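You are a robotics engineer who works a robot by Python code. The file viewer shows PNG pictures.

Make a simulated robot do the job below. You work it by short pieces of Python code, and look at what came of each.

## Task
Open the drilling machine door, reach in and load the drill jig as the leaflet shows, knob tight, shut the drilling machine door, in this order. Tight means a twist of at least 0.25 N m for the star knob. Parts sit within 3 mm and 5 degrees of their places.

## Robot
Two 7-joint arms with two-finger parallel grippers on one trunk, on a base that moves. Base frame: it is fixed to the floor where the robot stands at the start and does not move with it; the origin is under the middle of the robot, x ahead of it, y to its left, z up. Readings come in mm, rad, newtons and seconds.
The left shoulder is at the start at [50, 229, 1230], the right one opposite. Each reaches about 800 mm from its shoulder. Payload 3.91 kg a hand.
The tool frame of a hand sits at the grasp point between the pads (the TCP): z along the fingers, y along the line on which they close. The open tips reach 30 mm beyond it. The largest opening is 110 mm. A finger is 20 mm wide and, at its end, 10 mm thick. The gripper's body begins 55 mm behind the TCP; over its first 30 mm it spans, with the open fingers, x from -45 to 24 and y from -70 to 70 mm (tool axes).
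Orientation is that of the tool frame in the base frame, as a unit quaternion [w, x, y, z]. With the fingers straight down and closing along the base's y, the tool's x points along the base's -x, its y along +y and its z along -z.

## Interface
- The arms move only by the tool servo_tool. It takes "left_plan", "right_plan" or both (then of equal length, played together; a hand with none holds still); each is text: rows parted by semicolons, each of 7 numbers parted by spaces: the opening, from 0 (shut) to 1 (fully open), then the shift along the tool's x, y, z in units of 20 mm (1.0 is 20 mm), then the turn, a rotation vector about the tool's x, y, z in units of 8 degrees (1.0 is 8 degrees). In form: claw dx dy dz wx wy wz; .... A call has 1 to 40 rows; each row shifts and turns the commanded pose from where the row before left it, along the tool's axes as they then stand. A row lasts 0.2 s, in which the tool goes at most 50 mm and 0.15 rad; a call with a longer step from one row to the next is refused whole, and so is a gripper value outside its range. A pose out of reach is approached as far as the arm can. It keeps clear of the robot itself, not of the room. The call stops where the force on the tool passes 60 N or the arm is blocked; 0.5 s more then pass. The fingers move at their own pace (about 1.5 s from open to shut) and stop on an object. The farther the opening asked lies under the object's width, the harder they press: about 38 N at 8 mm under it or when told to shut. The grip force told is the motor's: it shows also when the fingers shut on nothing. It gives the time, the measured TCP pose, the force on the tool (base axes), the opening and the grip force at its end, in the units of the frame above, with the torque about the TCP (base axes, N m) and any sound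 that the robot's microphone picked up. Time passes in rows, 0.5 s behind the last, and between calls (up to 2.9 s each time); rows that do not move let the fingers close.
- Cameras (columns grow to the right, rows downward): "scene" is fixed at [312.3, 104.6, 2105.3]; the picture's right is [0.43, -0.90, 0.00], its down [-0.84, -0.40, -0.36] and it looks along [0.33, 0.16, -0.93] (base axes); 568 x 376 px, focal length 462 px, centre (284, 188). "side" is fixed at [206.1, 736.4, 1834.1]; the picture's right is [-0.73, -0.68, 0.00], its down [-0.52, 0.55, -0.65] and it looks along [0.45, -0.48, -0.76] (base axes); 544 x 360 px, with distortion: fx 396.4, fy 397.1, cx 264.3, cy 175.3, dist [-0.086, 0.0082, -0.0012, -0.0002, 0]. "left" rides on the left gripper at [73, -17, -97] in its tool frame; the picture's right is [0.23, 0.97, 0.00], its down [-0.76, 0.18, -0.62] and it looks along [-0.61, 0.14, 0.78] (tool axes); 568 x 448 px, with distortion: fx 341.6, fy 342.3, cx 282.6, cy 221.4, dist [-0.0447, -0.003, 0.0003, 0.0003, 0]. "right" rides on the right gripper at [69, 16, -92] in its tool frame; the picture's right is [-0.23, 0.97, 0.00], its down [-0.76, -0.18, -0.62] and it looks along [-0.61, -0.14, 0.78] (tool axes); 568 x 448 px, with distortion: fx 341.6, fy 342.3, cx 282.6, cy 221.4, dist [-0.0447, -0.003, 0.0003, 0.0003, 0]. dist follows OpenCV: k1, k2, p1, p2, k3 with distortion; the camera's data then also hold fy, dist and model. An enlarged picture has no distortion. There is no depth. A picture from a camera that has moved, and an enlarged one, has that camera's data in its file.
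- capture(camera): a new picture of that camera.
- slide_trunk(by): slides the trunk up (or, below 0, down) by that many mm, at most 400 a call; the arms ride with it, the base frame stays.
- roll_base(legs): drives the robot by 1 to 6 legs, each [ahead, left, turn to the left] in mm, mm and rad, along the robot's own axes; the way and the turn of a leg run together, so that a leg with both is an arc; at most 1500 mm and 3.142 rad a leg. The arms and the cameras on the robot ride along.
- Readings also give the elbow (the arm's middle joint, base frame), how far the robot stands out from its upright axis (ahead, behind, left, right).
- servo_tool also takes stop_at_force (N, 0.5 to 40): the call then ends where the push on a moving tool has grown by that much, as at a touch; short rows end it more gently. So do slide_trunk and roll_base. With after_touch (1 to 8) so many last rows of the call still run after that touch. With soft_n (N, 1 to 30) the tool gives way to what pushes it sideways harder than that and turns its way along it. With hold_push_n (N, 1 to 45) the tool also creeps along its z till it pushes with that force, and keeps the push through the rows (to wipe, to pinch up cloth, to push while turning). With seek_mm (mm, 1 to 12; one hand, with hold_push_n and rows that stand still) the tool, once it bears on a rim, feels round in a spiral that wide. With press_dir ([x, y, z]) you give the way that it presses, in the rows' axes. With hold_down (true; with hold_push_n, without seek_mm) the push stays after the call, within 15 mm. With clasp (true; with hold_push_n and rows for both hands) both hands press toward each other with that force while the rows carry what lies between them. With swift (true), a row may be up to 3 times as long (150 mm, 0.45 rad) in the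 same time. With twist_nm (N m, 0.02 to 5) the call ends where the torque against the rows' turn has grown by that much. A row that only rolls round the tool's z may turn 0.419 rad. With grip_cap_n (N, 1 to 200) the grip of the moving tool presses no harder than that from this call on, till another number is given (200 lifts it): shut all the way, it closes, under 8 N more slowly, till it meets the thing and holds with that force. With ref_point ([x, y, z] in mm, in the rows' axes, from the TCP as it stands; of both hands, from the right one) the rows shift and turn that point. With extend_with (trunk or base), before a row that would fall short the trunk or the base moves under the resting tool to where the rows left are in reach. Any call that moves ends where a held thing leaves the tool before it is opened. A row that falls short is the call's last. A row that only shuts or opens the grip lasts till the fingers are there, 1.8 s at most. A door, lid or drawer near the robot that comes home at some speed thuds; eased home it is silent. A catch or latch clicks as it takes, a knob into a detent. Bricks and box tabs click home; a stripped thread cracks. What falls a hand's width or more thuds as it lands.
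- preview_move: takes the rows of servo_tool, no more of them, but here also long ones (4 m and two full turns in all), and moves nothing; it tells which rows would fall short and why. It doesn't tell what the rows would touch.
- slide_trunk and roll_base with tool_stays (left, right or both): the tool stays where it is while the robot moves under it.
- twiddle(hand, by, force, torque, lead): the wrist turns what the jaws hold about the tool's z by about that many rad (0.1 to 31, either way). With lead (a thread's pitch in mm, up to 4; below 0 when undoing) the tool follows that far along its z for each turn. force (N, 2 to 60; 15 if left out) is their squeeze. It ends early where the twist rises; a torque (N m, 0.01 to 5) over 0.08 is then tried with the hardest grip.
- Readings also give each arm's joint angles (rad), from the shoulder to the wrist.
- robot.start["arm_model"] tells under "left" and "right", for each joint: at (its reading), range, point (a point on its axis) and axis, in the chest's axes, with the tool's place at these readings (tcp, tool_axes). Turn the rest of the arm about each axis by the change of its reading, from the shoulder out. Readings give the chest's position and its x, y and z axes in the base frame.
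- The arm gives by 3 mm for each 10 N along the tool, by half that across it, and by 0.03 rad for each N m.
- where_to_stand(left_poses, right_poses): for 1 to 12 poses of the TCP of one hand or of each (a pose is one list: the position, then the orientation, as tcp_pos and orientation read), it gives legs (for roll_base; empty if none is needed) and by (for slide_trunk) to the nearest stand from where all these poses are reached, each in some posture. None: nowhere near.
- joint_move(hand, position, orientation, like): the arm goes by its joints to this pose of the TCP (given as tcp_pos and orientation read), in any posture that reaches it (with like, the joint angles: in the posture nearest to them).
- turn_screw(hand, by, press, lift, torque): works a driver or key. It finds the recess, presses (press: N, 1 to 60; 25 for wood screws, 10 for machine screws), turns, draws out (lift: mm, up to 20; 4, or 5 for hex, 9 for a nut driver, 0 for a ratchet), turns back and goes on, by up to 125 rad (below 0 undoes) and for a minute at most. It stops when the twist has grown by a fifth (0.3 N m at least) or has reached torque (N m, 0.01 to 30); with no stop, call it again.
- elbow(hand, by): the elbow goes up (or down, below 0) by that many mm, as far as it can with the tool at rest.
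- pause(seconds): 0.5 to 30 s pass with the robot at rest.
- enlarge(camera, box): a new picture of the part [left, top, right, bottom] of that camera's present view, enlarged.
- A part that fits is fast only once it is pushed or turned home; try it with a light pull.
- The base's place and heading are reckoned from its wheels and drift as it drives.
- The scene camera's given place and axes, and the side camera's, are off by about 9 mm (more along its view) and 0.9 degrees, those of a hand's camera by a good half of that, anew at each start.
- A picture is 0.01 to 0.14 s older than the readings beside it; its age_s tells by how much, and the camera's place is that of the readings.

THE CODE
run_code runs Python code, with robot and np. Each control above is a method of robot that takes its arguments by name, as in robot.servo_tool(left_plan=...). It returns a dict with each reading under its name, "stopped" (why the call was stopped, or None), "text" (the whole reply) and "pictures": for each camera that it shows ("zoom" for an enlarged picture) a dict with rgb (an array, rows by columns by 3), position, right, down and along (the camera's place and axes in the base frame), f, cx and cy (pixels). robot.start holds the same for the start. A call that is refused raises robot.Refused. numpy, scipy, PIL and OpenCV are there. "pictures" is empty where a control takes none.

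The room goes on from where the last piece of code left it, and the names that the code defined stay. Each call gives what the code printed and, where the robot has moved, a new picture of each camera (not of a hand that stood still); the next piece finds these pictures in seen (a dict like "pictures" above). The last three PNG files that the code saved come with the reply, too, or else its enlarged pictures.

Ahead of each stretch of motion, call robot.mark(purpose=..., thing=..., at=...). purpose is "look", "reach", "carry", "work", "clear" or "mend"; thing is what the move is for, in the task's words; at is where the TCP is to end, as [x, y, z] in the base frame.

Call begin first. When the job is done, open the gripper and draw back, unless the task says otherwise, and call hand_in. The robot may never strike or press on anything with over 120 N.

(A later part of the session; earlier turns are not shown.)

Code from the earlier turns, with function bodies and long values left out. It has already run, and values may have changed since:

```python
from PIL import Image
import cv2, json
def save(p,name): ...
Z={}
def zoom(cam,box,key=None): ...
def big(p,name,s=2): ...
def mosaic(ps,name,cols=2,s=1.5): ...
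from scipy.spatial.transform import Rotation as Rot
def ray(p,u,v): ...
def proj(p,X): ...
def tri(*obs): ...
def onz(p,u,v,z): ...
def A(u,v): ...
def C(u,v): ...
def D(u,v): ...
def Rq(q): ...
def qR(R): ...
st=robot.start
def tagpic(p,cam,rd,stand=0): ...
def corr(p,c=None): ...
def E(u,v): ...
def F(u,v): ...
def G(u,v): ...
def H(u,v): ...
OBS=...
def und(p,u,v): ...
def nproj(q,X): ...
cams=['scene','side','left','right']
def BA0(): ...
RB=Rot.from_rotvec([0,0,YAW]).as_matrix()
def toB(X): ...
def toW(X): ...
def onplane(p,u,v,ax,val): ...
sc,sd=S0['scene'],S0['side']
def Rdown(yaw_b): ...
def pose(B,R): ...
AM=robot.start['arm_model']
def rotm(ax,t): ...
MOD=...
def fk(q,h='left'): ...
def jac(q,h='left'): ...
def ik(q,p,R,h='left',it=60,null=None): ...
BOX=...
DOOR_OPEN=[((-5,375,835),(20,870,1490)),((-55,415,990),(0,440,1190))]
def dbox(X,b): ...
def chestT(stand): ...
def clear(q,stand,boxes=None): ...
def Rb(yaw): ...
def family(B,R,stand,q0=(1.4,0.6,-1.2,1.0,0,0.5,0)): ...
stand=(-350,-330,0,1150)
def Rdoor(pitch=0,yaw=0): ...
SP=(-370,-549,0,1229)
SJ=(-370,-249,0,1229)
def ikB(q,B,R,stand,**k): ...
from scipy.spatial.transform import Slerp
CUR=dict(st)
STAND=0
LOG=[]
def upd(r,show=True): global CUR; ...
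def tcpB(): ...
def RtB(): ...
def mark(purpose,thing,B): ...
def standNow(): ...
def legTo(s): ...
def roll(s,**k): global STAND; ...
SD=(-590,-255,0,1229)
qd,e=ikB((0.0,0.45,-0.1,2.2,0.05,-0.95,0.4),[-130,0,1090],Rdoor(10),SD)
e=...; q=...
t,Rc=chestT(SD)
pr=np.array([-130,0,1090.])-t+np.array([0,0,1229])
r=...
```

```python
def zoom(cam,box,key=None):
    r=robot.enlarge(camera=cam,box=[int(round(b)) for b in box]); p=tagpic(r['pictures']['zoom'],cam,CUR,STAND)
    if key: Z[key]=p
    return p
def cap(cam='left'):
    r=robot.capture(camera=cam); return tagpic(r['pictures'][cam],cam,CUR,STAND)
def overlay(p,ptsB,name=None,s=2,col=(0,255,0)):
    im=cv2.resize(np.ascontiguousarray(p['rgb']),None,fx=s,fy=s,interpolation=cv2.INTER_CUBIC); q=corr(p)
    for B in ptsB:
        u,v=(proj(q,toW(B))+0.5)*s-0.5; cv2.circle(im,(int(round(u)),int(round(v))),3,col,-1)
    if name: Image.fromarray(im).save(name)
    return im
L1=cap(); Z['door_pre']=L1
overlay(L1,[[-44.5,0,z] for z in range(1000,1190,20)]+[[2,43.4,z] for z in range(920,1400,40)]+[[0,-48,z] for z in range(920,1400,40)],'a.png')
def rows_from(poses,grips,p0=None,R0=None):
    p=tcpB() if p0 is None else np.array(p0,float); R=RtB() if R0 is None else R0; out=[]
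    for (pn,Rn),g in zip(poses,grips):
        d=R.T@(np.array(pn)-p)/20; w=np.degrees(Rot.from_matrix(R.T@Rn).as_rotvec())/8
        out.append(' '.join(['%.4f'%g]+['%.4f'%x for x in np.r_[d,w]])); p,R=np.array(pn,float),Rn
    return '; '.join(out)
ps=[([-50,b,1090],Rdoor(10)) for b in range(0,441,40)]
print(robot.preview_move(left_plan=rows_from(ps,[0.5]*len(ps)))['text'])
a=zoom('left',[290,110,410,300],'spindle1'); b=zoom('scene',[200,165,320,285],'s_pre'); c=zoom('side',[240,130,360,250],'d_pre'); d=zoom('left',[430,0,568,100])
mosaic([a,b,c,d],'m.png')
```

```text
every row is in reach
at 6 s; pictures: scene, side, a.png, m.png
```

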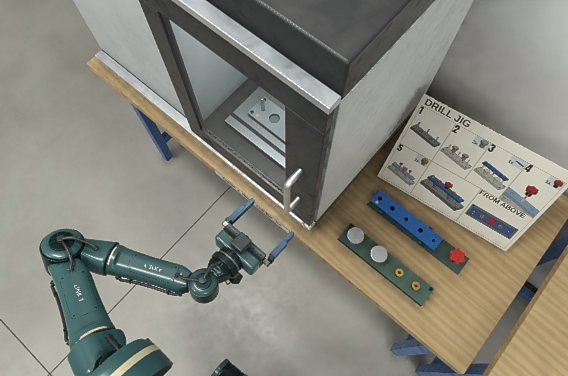

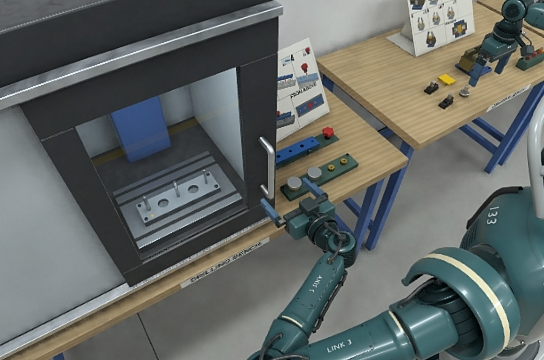

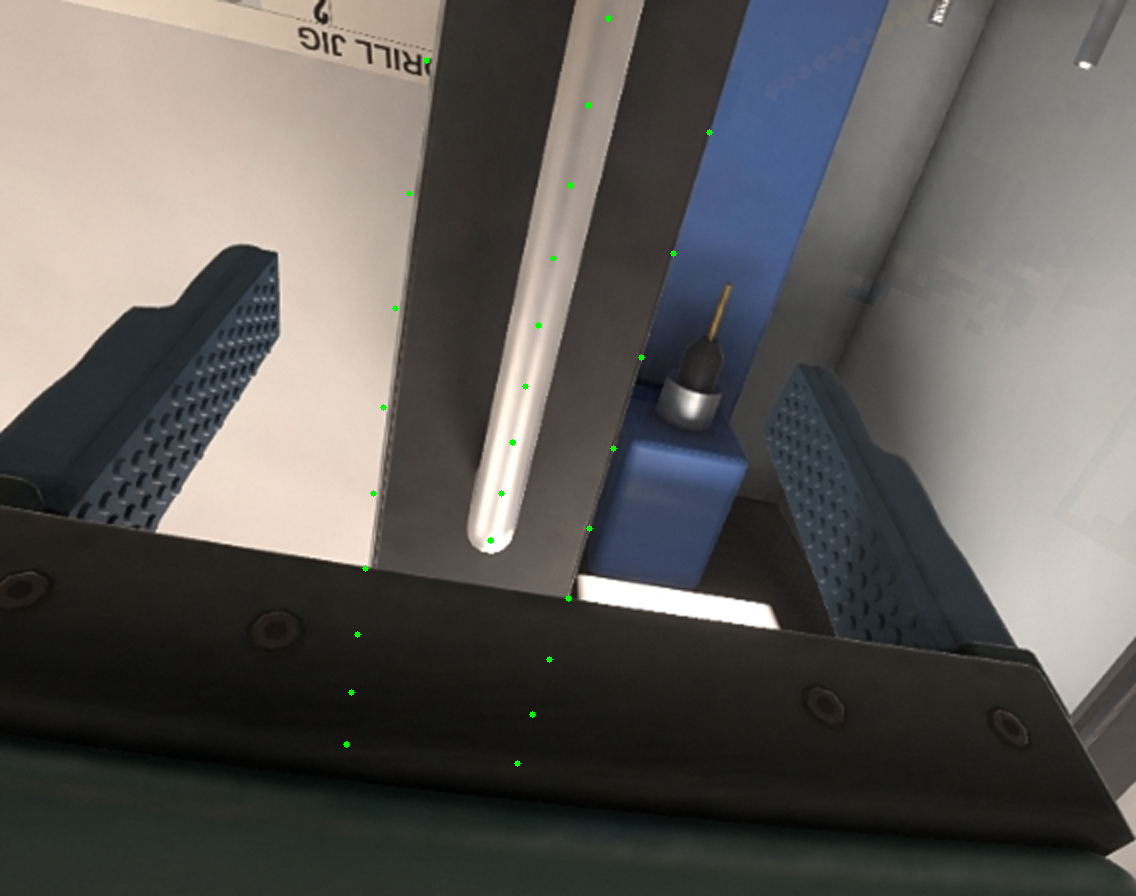

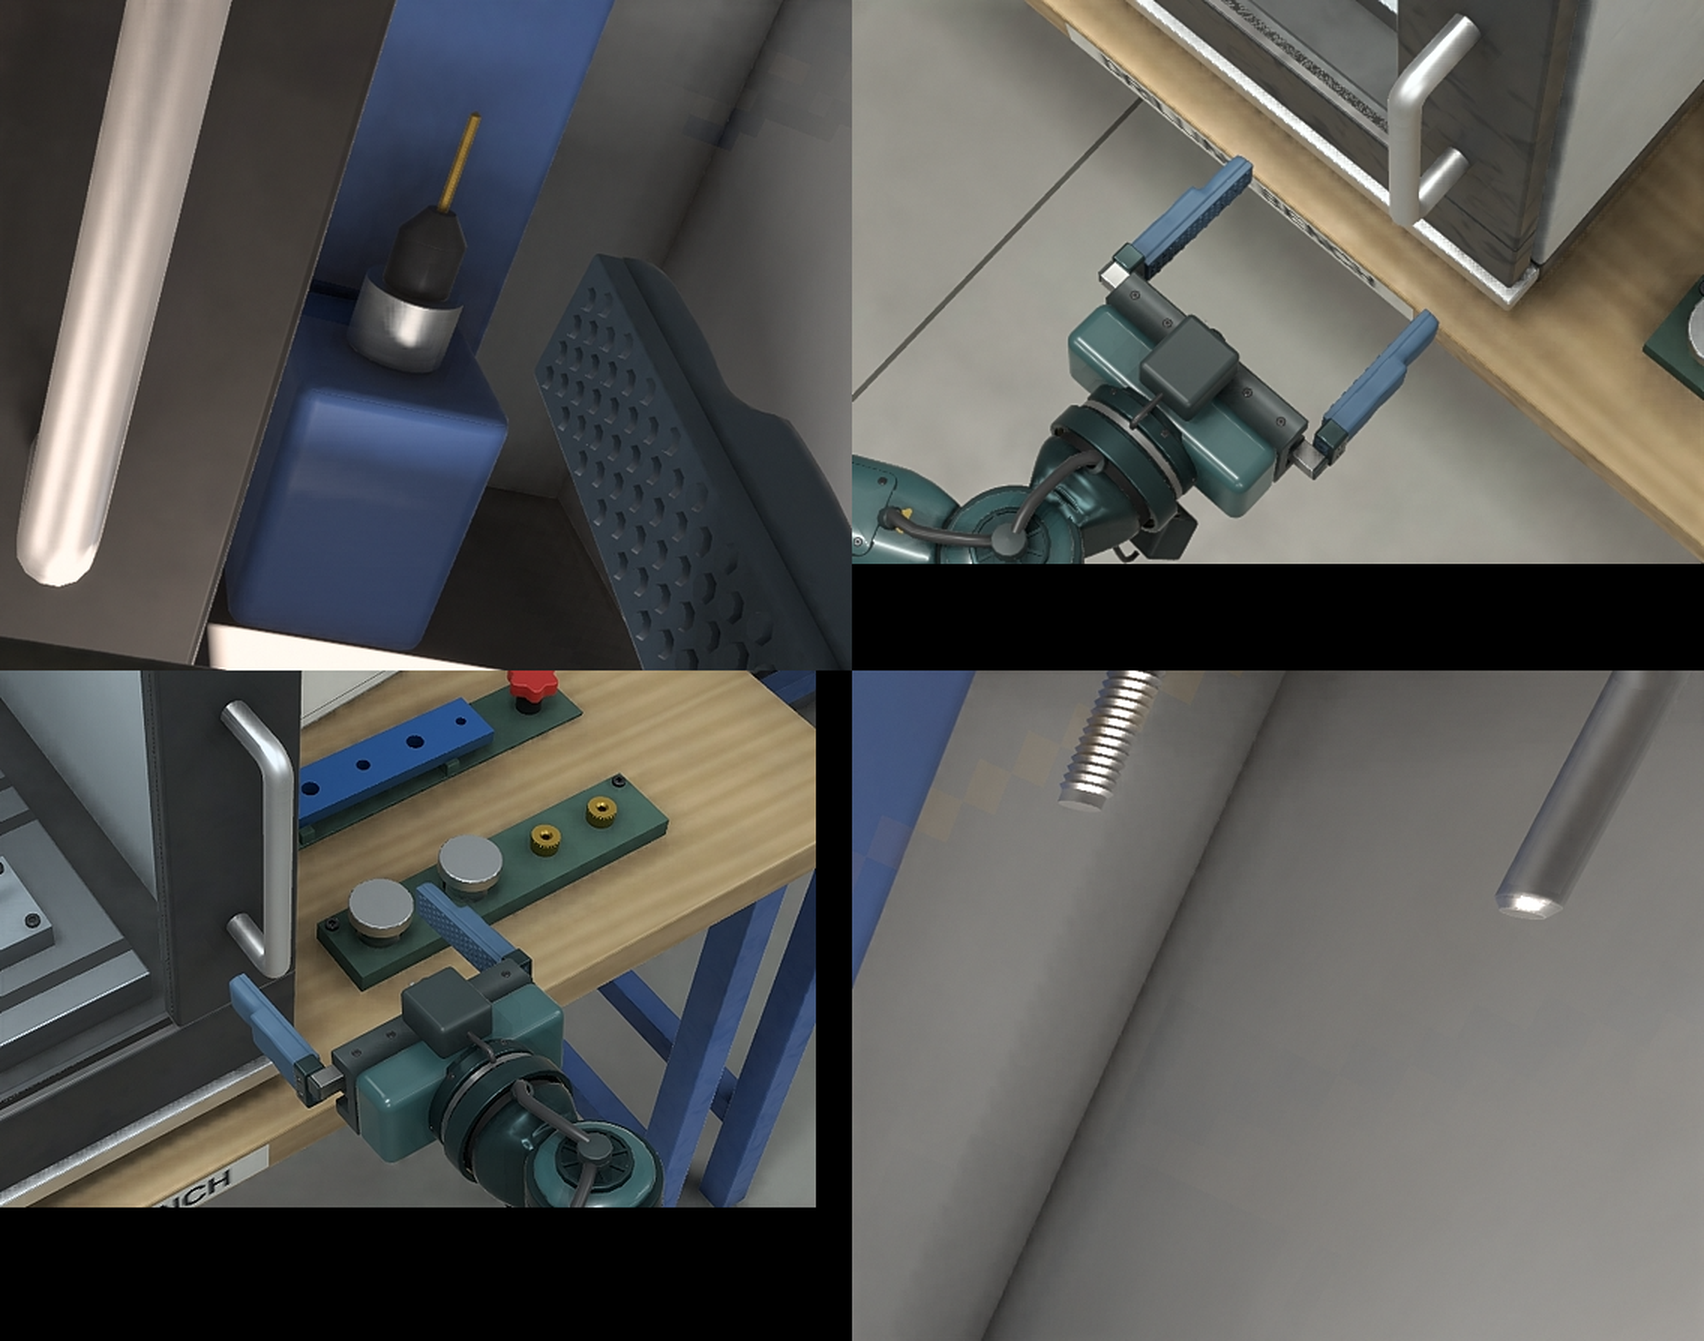

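```python
print('drill tip',onplane(Z['spindle1'],476/1.5,114/1.5,1,190),'head front low',onplane(Z['spindle1'],405/1.5,410/1.5,1,190),'top',onplane(Z['spindle1'],325/1.5,632/1.5,1,190))
def path(way,grip=None,v=36.,w=0.12,ease=True,rad=40.,p0=None,R0=None,minrows=1):
    """way: list of (posB, R or None, grip or None); corners rounded; returns poses, grips"""
    p=tcpB() if p0 is None else np.array(p0,float); R=RtB() if R0 is None else R0
    g=GRIP if grip is None else grip
    Ps,Rs,Gs=[p],[R],[g]
    for x in way:
        Ps.append(np.array(x[0],float)); Rs.append(Rs[-1] if x[1] is None else x[1]); Gs.append(Gs[-1] if len(x)<3 or x[2] is None else x[2])
    Ps=np.array(Ps); n=len(Ps); seg=np.linalg.norm(np.diff(Ps,axis=0),axis=1)
    sl=Slerp(np.arange(n),Rot.from_matrix(np.array(Rs)))
    T=np.linspace(0,n-1,200*(n-1)+1); X=np.stack([np.interp(T,np.arange(n),Ps[:,k]) for k in range(3)],1)
    for i in range(1,n-1):
        if min(seg[i-1],seg[i])<1e-3: continue
        r_=min(rad,seg[i-1]*.5,seg[i]*.5); t0,t1=i-r_/seg[i-1],i+r_/seg[i]
        A_=Ps[i]+(Ps[i-1]-Ps[i])*r_/seg[i-1]; C_=Ps[i]+(Ps[i+1]-Ps[i])*r_/seg[i]
        m=(T>t0)&(T<t1); s=np.where(T[m]<i,0.5*(T[m]-t0)/(i-t0),0.5+0.5*(T[m]-i)/(t1-i))[:,None]
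        X[m]=(1-s)**2*A_+2*s*(1-s)*Ps[i]+s**2*C_
    RR=sl(T); dc=np.maximum(np.linalg.norm(np.diff(X,axis=0),axis=1)/v,(RR[:-1].inv()*RR[1:]).magnitude()/w)+1e-9
    Cc=np.r_[0,np.cumsum(dc)]; tot=Cc[-1]
    N=max(minrows,int(np.ceil(tot+(1.6 if ease and tot>1 else 0))))
    sp_=np.ones(N)
    if ease and N>=4: sp_[0]=.45; sp_[-1]=.3; sp_[-2]=.7
    if ease and N in(2,3): sp_[-1]=.5
    cs=np.cumsum(sp_)/sp_.sum()*tot; Tt=np.interp(cs,Cc,T); Tt[-1]=n-1
    poses=[(np.array([np.interp(t,T,X[:,k]) for k in range(3)]),sl([t]).as_matrix()[0]) for t in Tt]
    return poses,[float(np.interp(t,np.arange(n),Gs)) for t in Tt]
GRIP=1.0
def servo(poses,grips,extra='',p0=None,R0=None,**k):
    global GRIP
    plan=rows_from(poses,grips,p0,R0)+extra
    r=robot.servo_tool(left_plan=plan,**k); GRIP=float(plan.split(';')[-1].split()[0]); return upd(r)
def go(way,extra='',v=36.,w=0.12,rad=40.,minrows=1,**k):
    ps,gs=path(way,v=v,w=w,rad=rad,minrows=minrows); return servo(ps,gs,extra,**k)
r=go([([-50,0,1090],Rdoor(10),0.42)],extra='; 0 0 0 0 0 0 0',v=20)
```

```text
drill tip [ 368.96  190.   1164.78] head front low [ 316.4   190.   1314.33] top [ 313.66  190.   1468.26]
t 8.5 stopped: None | tcpB [ -50.43    0.01 1089.8 ] rotB [  0.05 -80.26   0.02] | F [-0.29  4.17 -0.4 ] T [-0.01  0.04  0.05] w 15.9 g 37.5
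   q [0.77, 1.084, -1.051, 2.168, -0.19, -1.004, 1.436] elbowB [-415.92  241.69 1124.8 ] chestB [-588.32 -252.11 1232.1 ]
   >> left joints allow a turn about the tool's z of: [5.236, -3.142]
at 9 s; pictures: scene, left, side
```

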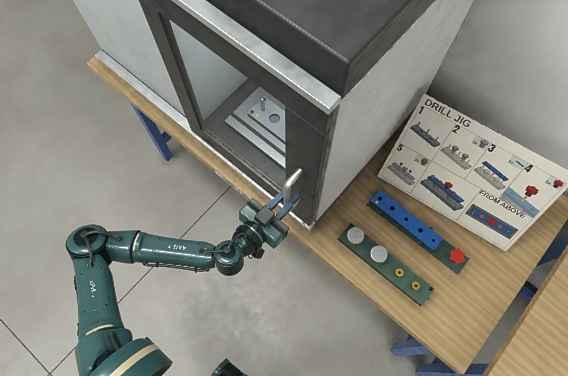

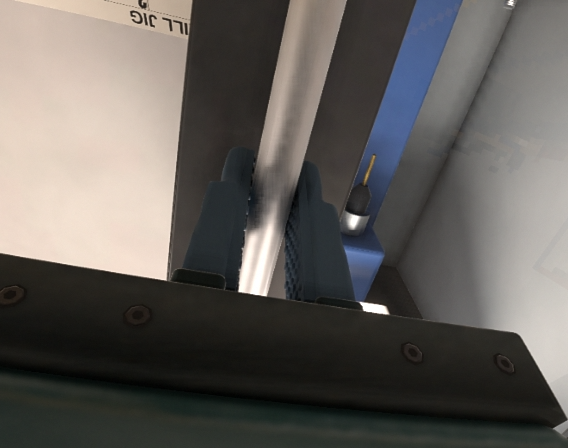

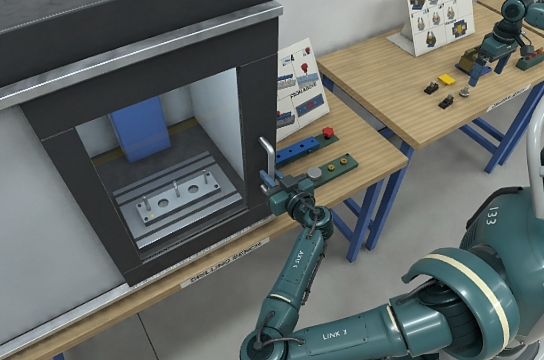

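```python
mark('work','drilling machine door',[-50,425,1090])
p=tcpB()
ps=[([p[0],b,p[2]],RtB()) for b in [5,14,28,48,72,100,130,160,190,220,250,278,304,326,344,358,368,374]]
r=servo(ps,[0]*len(ps))
```

```text
t 13.2 stopped: None | tcpB [ -51.52  369.91 1088.4 ] rotB [ -0.48 -80.01  -0.58] | F [-2.14 -3.58 -0.9 ] T [-0.   -0.03 -0.26] w 16.0 g 37.8
   q [-0.056, 1.396, -0.073, 1.302, -0.168, 0.26, 1.559] elbowB [-518.81  280.4  1175.5 ] chestB [-588.74 -253.99 1231.9 ]
   >> left joints allow a turn about the tool's z of: [5.236, -1.92]
at 13 s; pictures: scene, left, side
```

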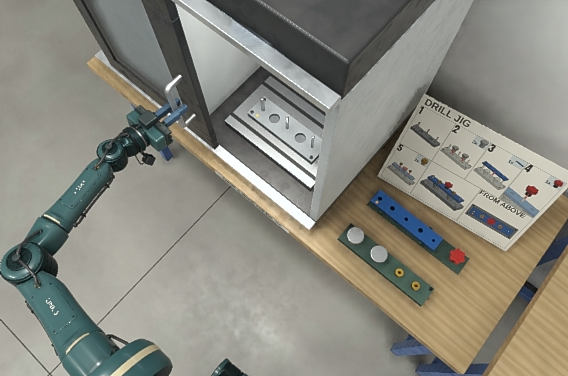

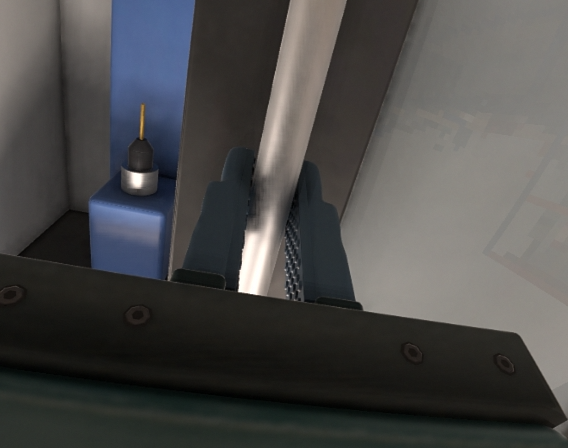

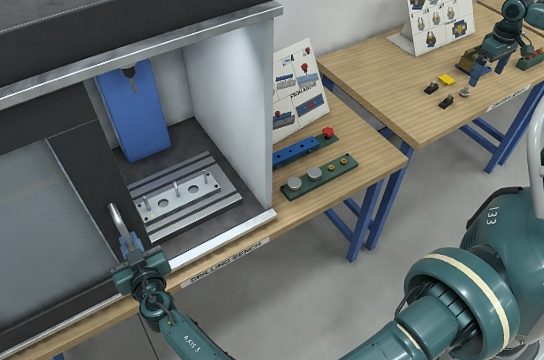

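```python
Z['door_mid']=cap()
p=tcpB()
ps=[([p[0],p[1]+5*i,p[2]],RtB()) for i in range(1,16)]
r=servo(ps,[0]*len(ps),stop_at_force=10)
```

```text
t 16.8 stopped: None | tcpB [ -51.87  441.68 1089.9 ] rotB [ -0.6  -80.01  -0.71] | F [ -1.83 -11.68  -1.  ] T [ 0.01  0.   -0.2 ] w 15.9 g 37.7
   q [0.438, 1.3, -0.391, 0.89, -0.387, 0.567, 1.649] elbowB [-481.41  272.65 1161.2 ] chestB [-590.01 -253.91 1230.7 ]
   >> left joints allow a turn about the tool's z of: [4.887, -1.571]
at 17 s; pictures: scene, left, side
```

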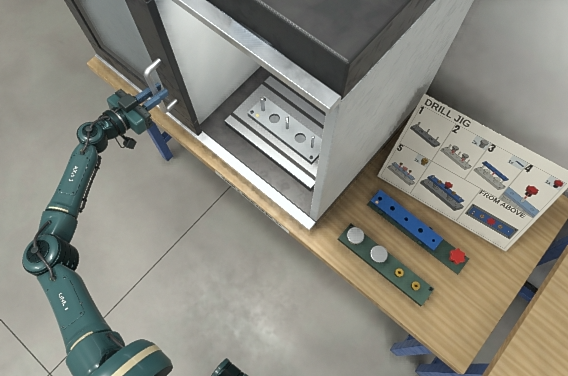

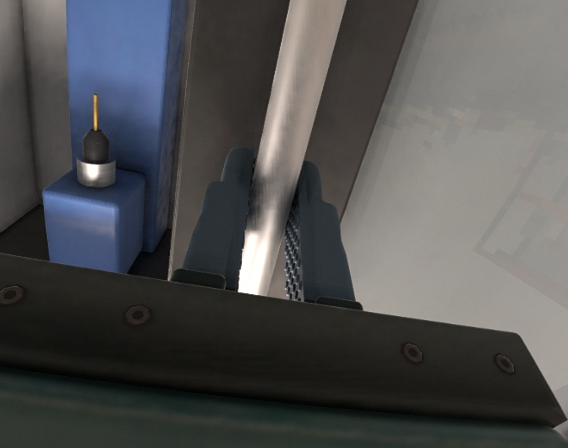

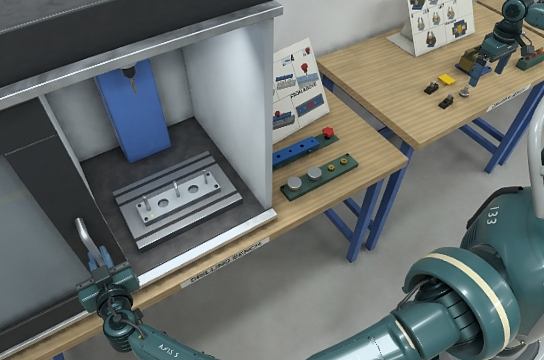

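```python
Z['door_open']=cap()
a=zoom('scene',[235,88,330,168],'s_jig2'); b=zoom('side',[132,165,228,228],'d_jig2')
big(a,'a.png',2); big(b,'b.png',2)
print(a['f'],b['f'])
print('drill tip',toB(tri((corr(Z['door_open']),95.5,94),(corr(Z['spindle1']),476/1.5,114/1.5))[0]))
print('jamb',[onplane(sd,u,v,0,20) for u,v in [(272,208),(272,20),(47,97)]])
```

```text
2172.1 2211.3
drill tip [ 365.76  188.94 1164.25]
jamb [array([ 20.  , -45.87, 843.51]), array([  20.  ,  -40.61, 1461.32]), array([  20.  ,  383.33, 1457.75])]
at 17 s; pictures: a.png, b.png
```

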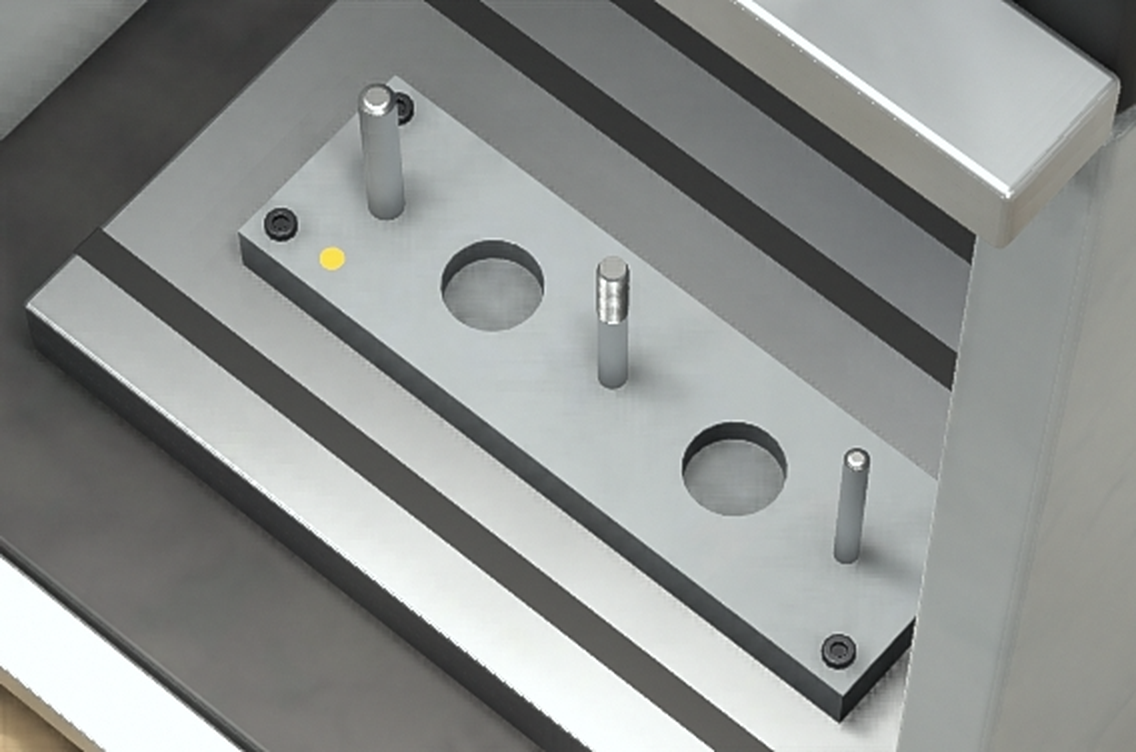

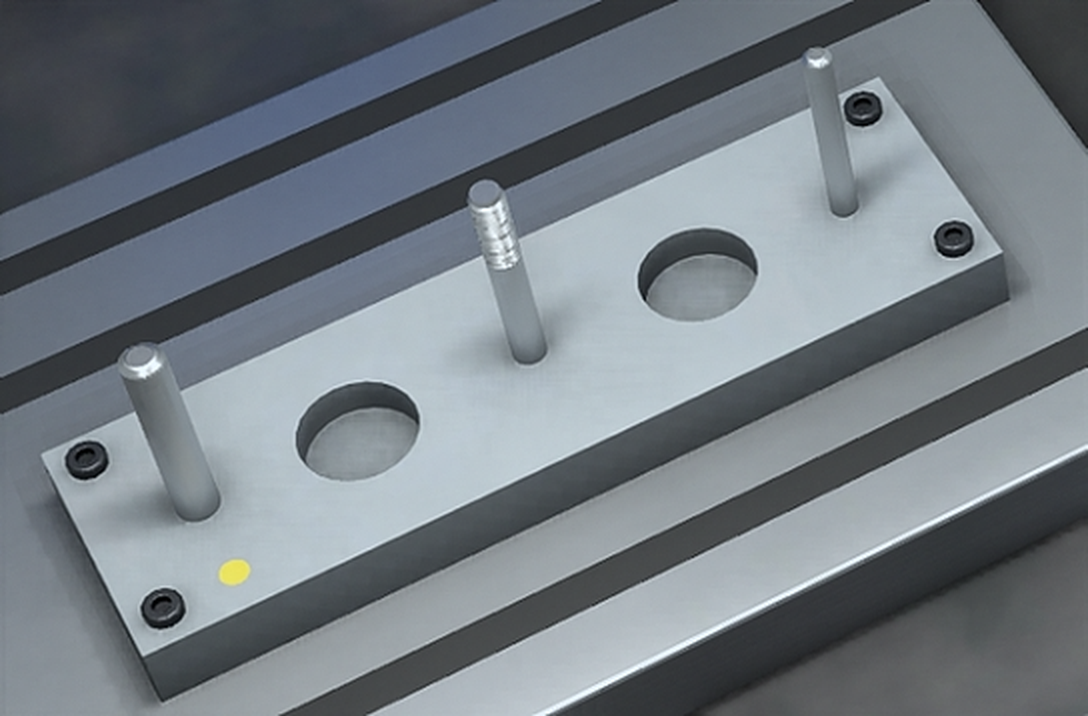

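```python
sa,sb=Z['s_jig2'],Z['d_jig2']
def h2(u,v,s=2): return ((u+.5)/s-.5,(v+.5)/s-.5)
JO=dict(holeL=((492.5,285),(358,430.5)),holeR=((734.5,468.5),(698,274.5)),dot=((332,258.5),(234.5,572)),pinLt=((377,97),(141.5,357)),studt=((613,269),(485,191)),pinRt=((856,458),(817,55)),
 s_fl=((280.5,222),(162,605)),s_fr=((839,649),(953,236)),c_fl=((238,232),(143,656)),c_bl=((395,75),(41,454)),cb_fl=((242,264),(162,702)),c_fr=((843,697),(1003,252)))
J={}
for n,(x,y) in JO.items():
    OBS['j_'+n]=[(sa,*h2(*x)),(sb,*h2(*y))]
    X,e=tri((corr(sa),*h2(*x)),(corr(sb),*h2(*y))); J[n]=toB(X); print(n,J[n],e)
def size(p,B,px): 
    q=corr(p); return px*((toW(B)-q['position'])@q['along'])/q['f']
print('hole d',size(sa,J['holeL'],103/2),'pinL',size(sa,J['pinLt'],38/2),'stud',size(sa,J['studt'],32/2),'pinR',size(sa,J['pinRt'],26/2))
print('hole depth: floor centre',toB(tri((corr(sa),*h2(492.5,303)),(corr(sb),*h2(368,456)))[0]))
a=zoom('scene',[335,215,400,275],'s_blanks'); b=zoom('side',[280,158,335,203],'d_blanks'); c=zoom('scene',[430,235,480,280],'s_knob'); d=zoom('side',[305,120,360,172],'d_knob')
mosaic([a,b,c,d],'m.png')
a=zoom('right',[470,85,568,150]); b=zoom('right',[460,160,568,225]); c=zoom('scene',[365,185,445,255],'s_plate'); d=zoom('side',[270,130,340,180],'d_plate')
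mosaic([a,b,c,d],'m2.png')
```

```text
holeL [176.78 240.06 893.84] [0.2, 0.2]
holeR [177.56 140.48 893.11] [0.1, 0.1]
dot [150.58 284.77 894.37] [0.1, 0.1]
pinLt [176.59 284.71 957.37] [0.3, 0.3]
studt [177.12 190.06 961.18] [0.1, 0.1]
pinRt [177.33  95.64 957.29] [0.1, 0.1]
s_fl [148.44 304.63 897.46] [0.2, 0.2]
s_fr [150.31  75.77 895.88] [0.0, 0.0]
c_fl [138.45 314.12 894.06] [0.1, 0.1]
c_bl [213.75 314.49 894.43] [0.2, 0.2]
cb_fl [138.24 314.43 873.35] [0.1, 0.1]
c_fr [140.3   65.61 892.49] [0.2, 0.2]
hole d 32.57838034540481 pinL 11.592951059969932 stud 9.571076365615513 pinR 7.663729326320494
hole depth: floor centre [176.18 239.9  883.06]
at 17 s; pictures: m.png, m2.png
```

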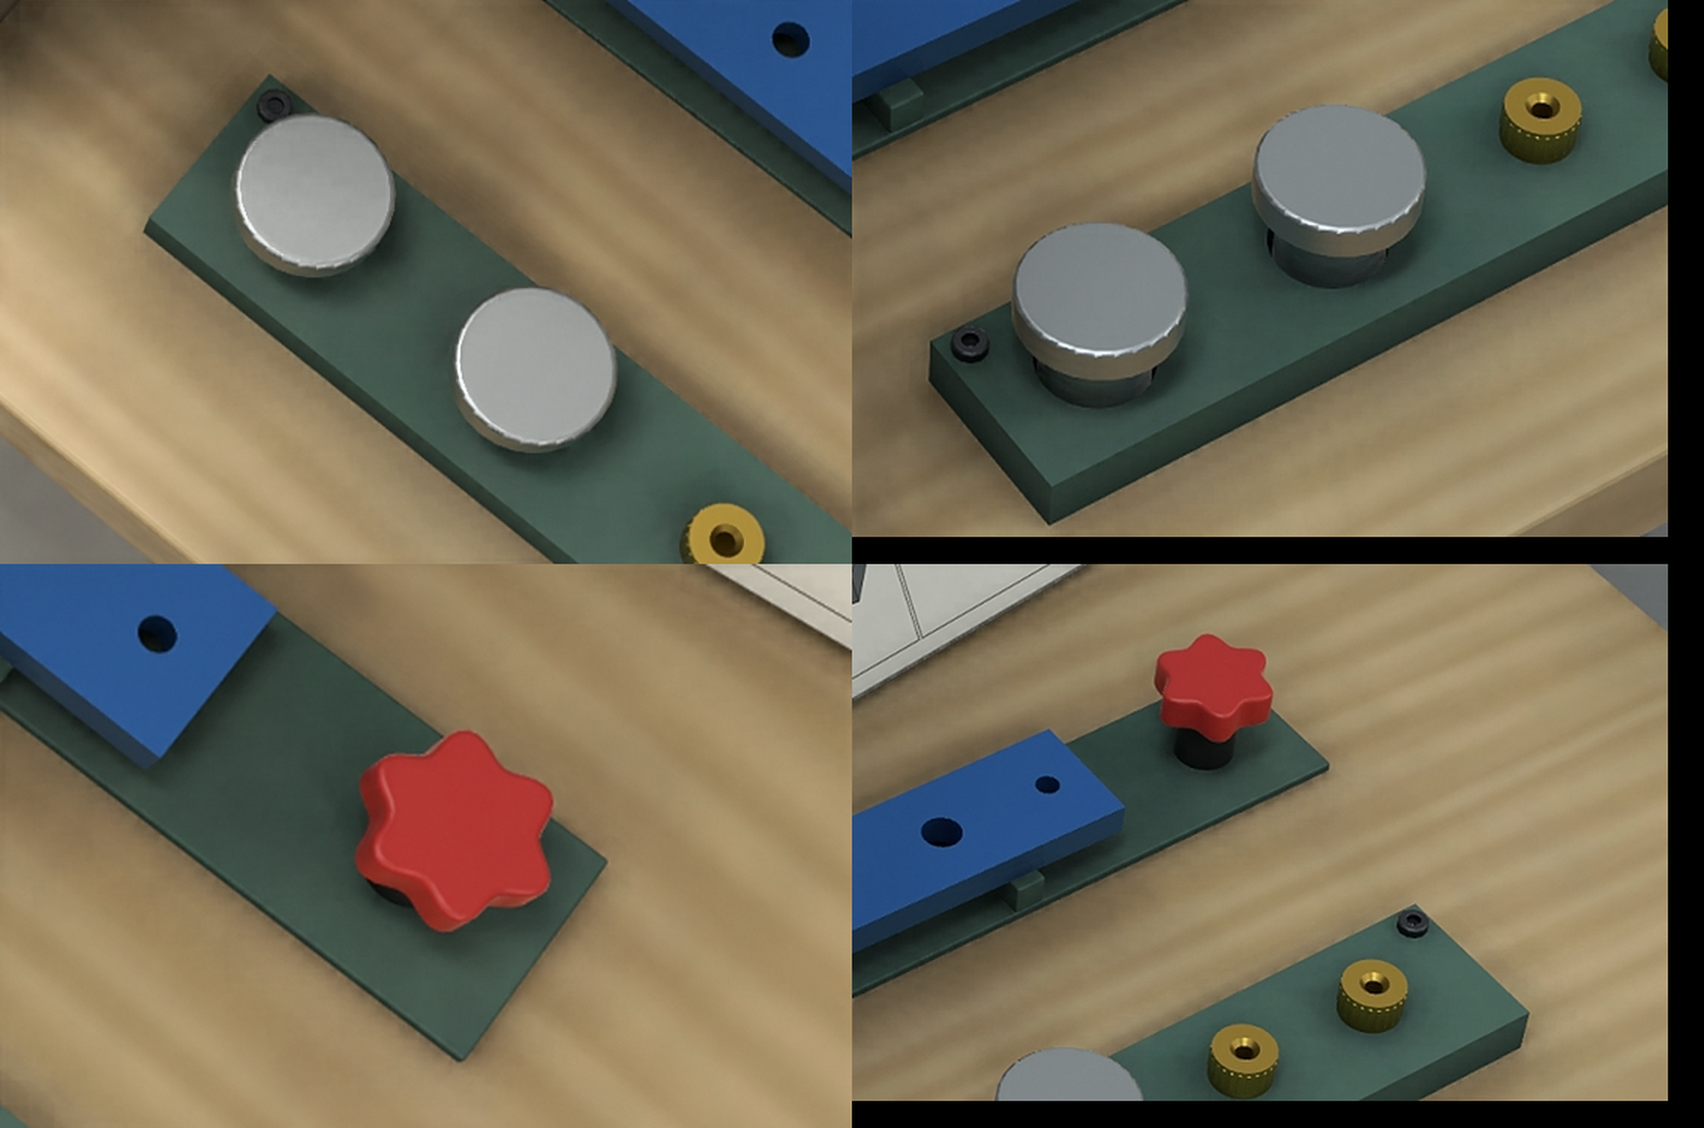

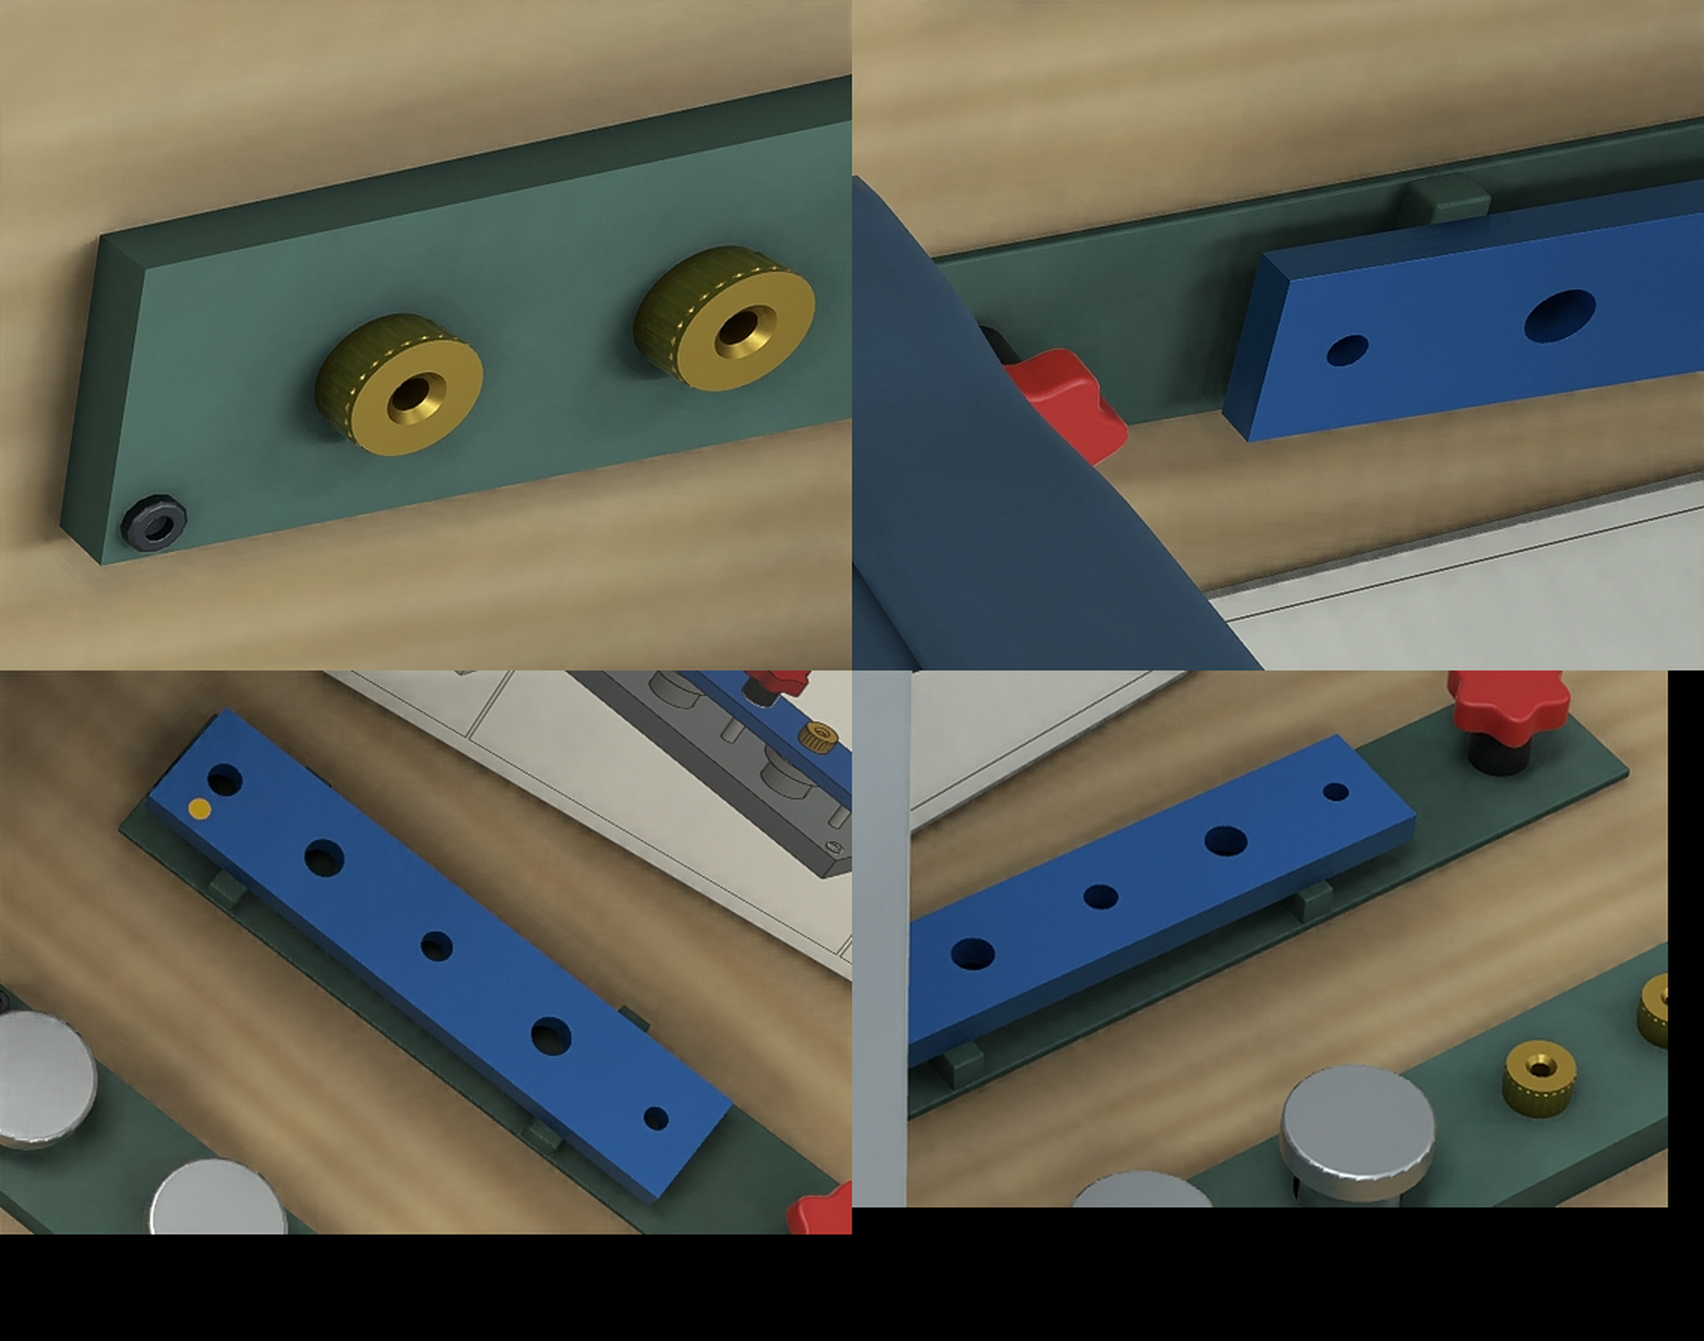

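```python
sb_,db_,sk,dk=Z['s_blanks'],Z['d_blanks'],Z['s_knob'],Z['d_knob']
print('flange',size(sb_,[65,-160,850],161/1.5),'shank',size(db_,[65,-160,817],116/1.5),'bush',size(sb_,[65,-314,830],80/1.5),'knob',size(sk,[204,-408,841],200/1.5),'hub',size(dk,[204,-408,810],60/1.5))
print('rack corner',toB(tri((corr(sb_),148/1.5,219/1.5),(corr(db_),(1052-852)/1.5,487/1.5))[0]),toB(tri((corr(sb_),144/1.5,232/1.5),(corr(db_),(1050-852)/1.5,524/1.5))[0]))
print('tray corner',toB(tri((corr(sk),461/1.5,(1058-564)/1.5),(corr(dk),(1329-852)/1.5,(765-564)/1.5))[0]))
spl=Z['s_plate']
print('plate corners',[onplane(spl,u/1.5,(v-671)/1.5,2,828.4) for u,v in [(226,708),(149,798),(733,1103),(659,1196)]])
print('holes',[size(spl,[204,-240,828],x/1.5) for x in (35,40,33,41,25)])
q0=np.array(CUR['left_joint angles']); sN=standNow(); print(sN)
q1,e=ikB(q0,[-127,442,1090],Rdoor(10),sN)
qa,e=ikB([0.9,1.2,-1.1,2.0,1.3,-1.4,2.0],[-70,-160,990],Rb(90),SP); print(qa,e,clear(qa,SP))
t,Rc=chestT(sN)
for s in np.linspace(0,1,8):
    p,R,pts,_=fk(q1+(qa-q1)*s); print(Rc@p+t,(Rc@R)[:,2],Rc@pts[3]+t)
```

```text
flange 47.79803135226724 shank 32.13209527144602 bush 23.418040071559222 knob 44.06004615121595 hub 21.65715848388637
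rack corner [  34.02 -124.77  818.68] [  34.5  -125.05  801.41]
tray corner [ 175.71 -442.61  803.61]
plate corners [array([ 227.81, -127.85,  828.4 ]), array([ 181.57, -127.65,  828.4 ]), array([ 224.74, -351.17,  828.4 ]), array([ 180.15, -350.43,  828.4 ])]
holes [np.float64(12.485170745054997), np.float64(14.268766565777142), np.float64(11.77173241676614), np.float64(14.625485729921566), np.float64(8.917979103610712)]
(np.float64(-590.0063407964116), np.float64(-253.91141726993837), np.float64(-0.3051200058937444), np.float64(1230.7))
[ 0.84  1.67 -1.06  2.24  1.48 -1.36  2.18] 0.018658761480537578 (np.float64(82.11037377957845), array([-322.47,   -9.73, 1244.35]))
[-127.  442. 1090.] [ 0.98  0.   -0.17] [-561.07  280.63 1180.78]
[ -78.44  399.68 1105.45] [ 0.99  0.06 -0.12] [-542.71  281.85 1183.52]
[ -50.82  355.96 1105.76] [ 0.98  0.13 -0.18] [-528.26  282.82 1191.53]
[ -45.96  310.31 1089.48] [ 0.93  0.16 -0.33] [-519.03  283.62 1203.13]
[ -67.29  263.44 1060.53] [ 0.82  0.15 -0.55] [-515.73  284.29 1216.39]
[-117.02  217.13 1027.32] [ 0.63  0.12 -0.77] [-518.49  284.81 1229.25]
[-193.11  173.21 1000.84] [ 0.35  0.06 -0.94] [-526.8   285.12 1239.73]
[-287.96  133.49  991.69] [ 0.  0. -1.] [-539.6   285.1  1246.05]
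at 17 s; pictures: none, as the robot has not moved
```

```python
def prev(way,**k):
    ps,gs=path(way,**k); t=robot.preview_move(left_plan=rows_from(ps,gs))['text']; print(len(ps),t); return t
G68=0.62
ways={
 'A':[([-135,442,1090],Rdoor(10),G68),([-170,200,1070],Rdoor(25),G68),([-290,134,990],Rb(90),G68)],
 'B':[([-135,442,1090],Rdoor(10),G68),([-290,134,990],Rb(90),G68)],
 'C':[([-135,442,1090],Rdoor(10),G68),([-170,150,1080],Rdoor(10),G68),([-290,134,990],Rb(90),G68)],
 'D':[([-135,442,1090],Rdoor(10),G68),([-160,250,1090],Rdoor(10,15),G68),([-290,134,990],Rb(90),G68)],
}
for k,w_ in ways.items():
    print(k,end=' '); prev(w_,grip=G68,w=0.13)
```

```text
A 25 every row is in reach
B 20 every row is in reach
C 27 every row is in reach
D 23 every row is in reach
at 17 s; pictures: scene, side
```

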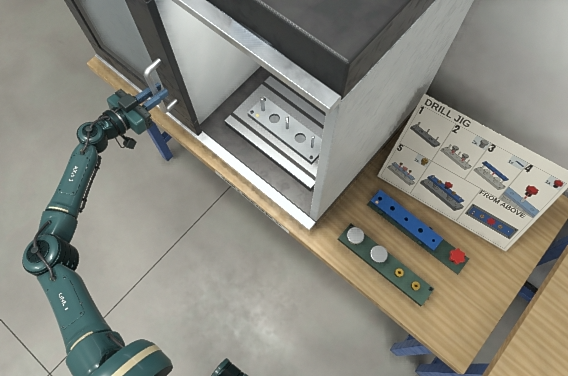

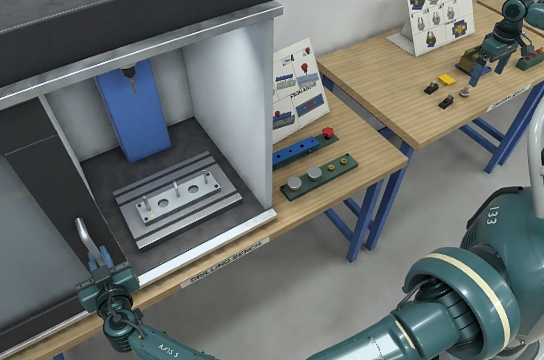

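```python
for k in 'BD':
    ps,gs=path(ways[k],grip=G68,w=0.13); base=rows_from(ps,gs)
    for sgn in (1,-1):
        print(k,sgn,robot.preview_move(left_plan=base+''.join(['; 0.62 0 0 0 0 0 %f'%(sgn*2.5)]*14))['text'][:230],len(ps))
```

```text
B 1 every row is in reach 20
B -1 left hand would fall short: row 23, 24, 25, 26, 27, 28, 29, 30, 31, 32 (row 23: joint 7 at its end (1 is at the shoulder); short by 0.0 mm and 0.227 rad; another posture of the arm reaches the last pose; with extend_with the robot 20
D 1 every row is in reach 23
D -1 left hand would fall short: row 27, 28, 29, 30, 31, 32, 33, 34, 35, 36 (row 27: joint 6, 7 at its end (1 is at the shoulder); short by 1.0 mm and 0.384 rad; another posture of the arm reaches the last pose; with extend_with the ro 23
at 17 s; pictures: scene, side
```

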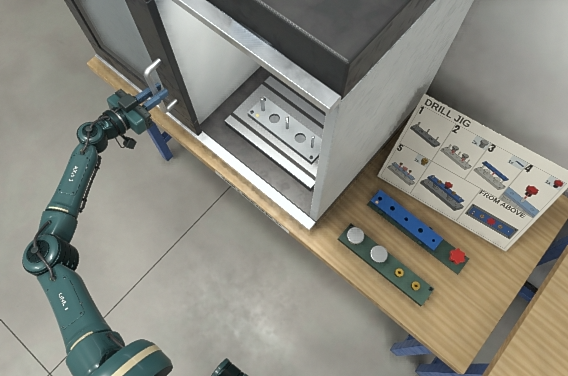

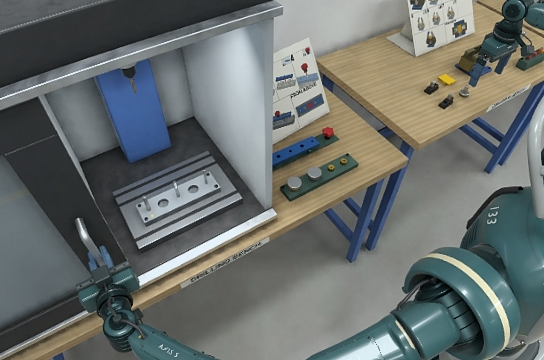

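```python
mark('clear','drilling machine door handle',[-135,442,1090])
ps,gs=path(ways['B'],grip=G68,w=0.13)
p0=tcpB();R0=RtB()
# let go and draw back; the swing to the rack follows in the same rows
r=servo([(p0,R0)]+ps,[G68]+gs)
if not r['stopped']:
    mark('reach','first blank',[65,-160,860])
    r=roll(SP)
```

```text
t 24.8 stopped: None | tcpB [-285.81  137.92  990.7 ] rotB [ 0.11  0.14 91.08] | F [-0.66  0.13 -0.3 ] T [-0.   -0.02 -0.02] w 68.2 g 0.0
   q [0.853, 1.667, -1.072, 2.234, 1.487, -1.363, 2.187] elbowB [-541.28  286.58 1244.  ] chestB [-589.94 -253.38 1229.1 ]
   >> left joints allow a turn about the tool's z of: [5.061, -0.698]
leg [220.7, -295.0, 0.0052]
t 28.3 stopped: None | tcpB [ -66.14 -157.99  989.9 ] rotB [ 0.25  0.03 91.24] | F [-0.24 -0.27  0.4 ] T [ 0.02 -0.01  0.03] w 68.2 g 0.0
   q [0.853, 1.667, -1.073, 2.234, 1.485, -1.363, 2.187] elbowB [-318.95   -9.96 1240.5 ] chestB [-367.56 -550.11 1228.6 ]
at 28 s; pictures: scene, right, left, side
```

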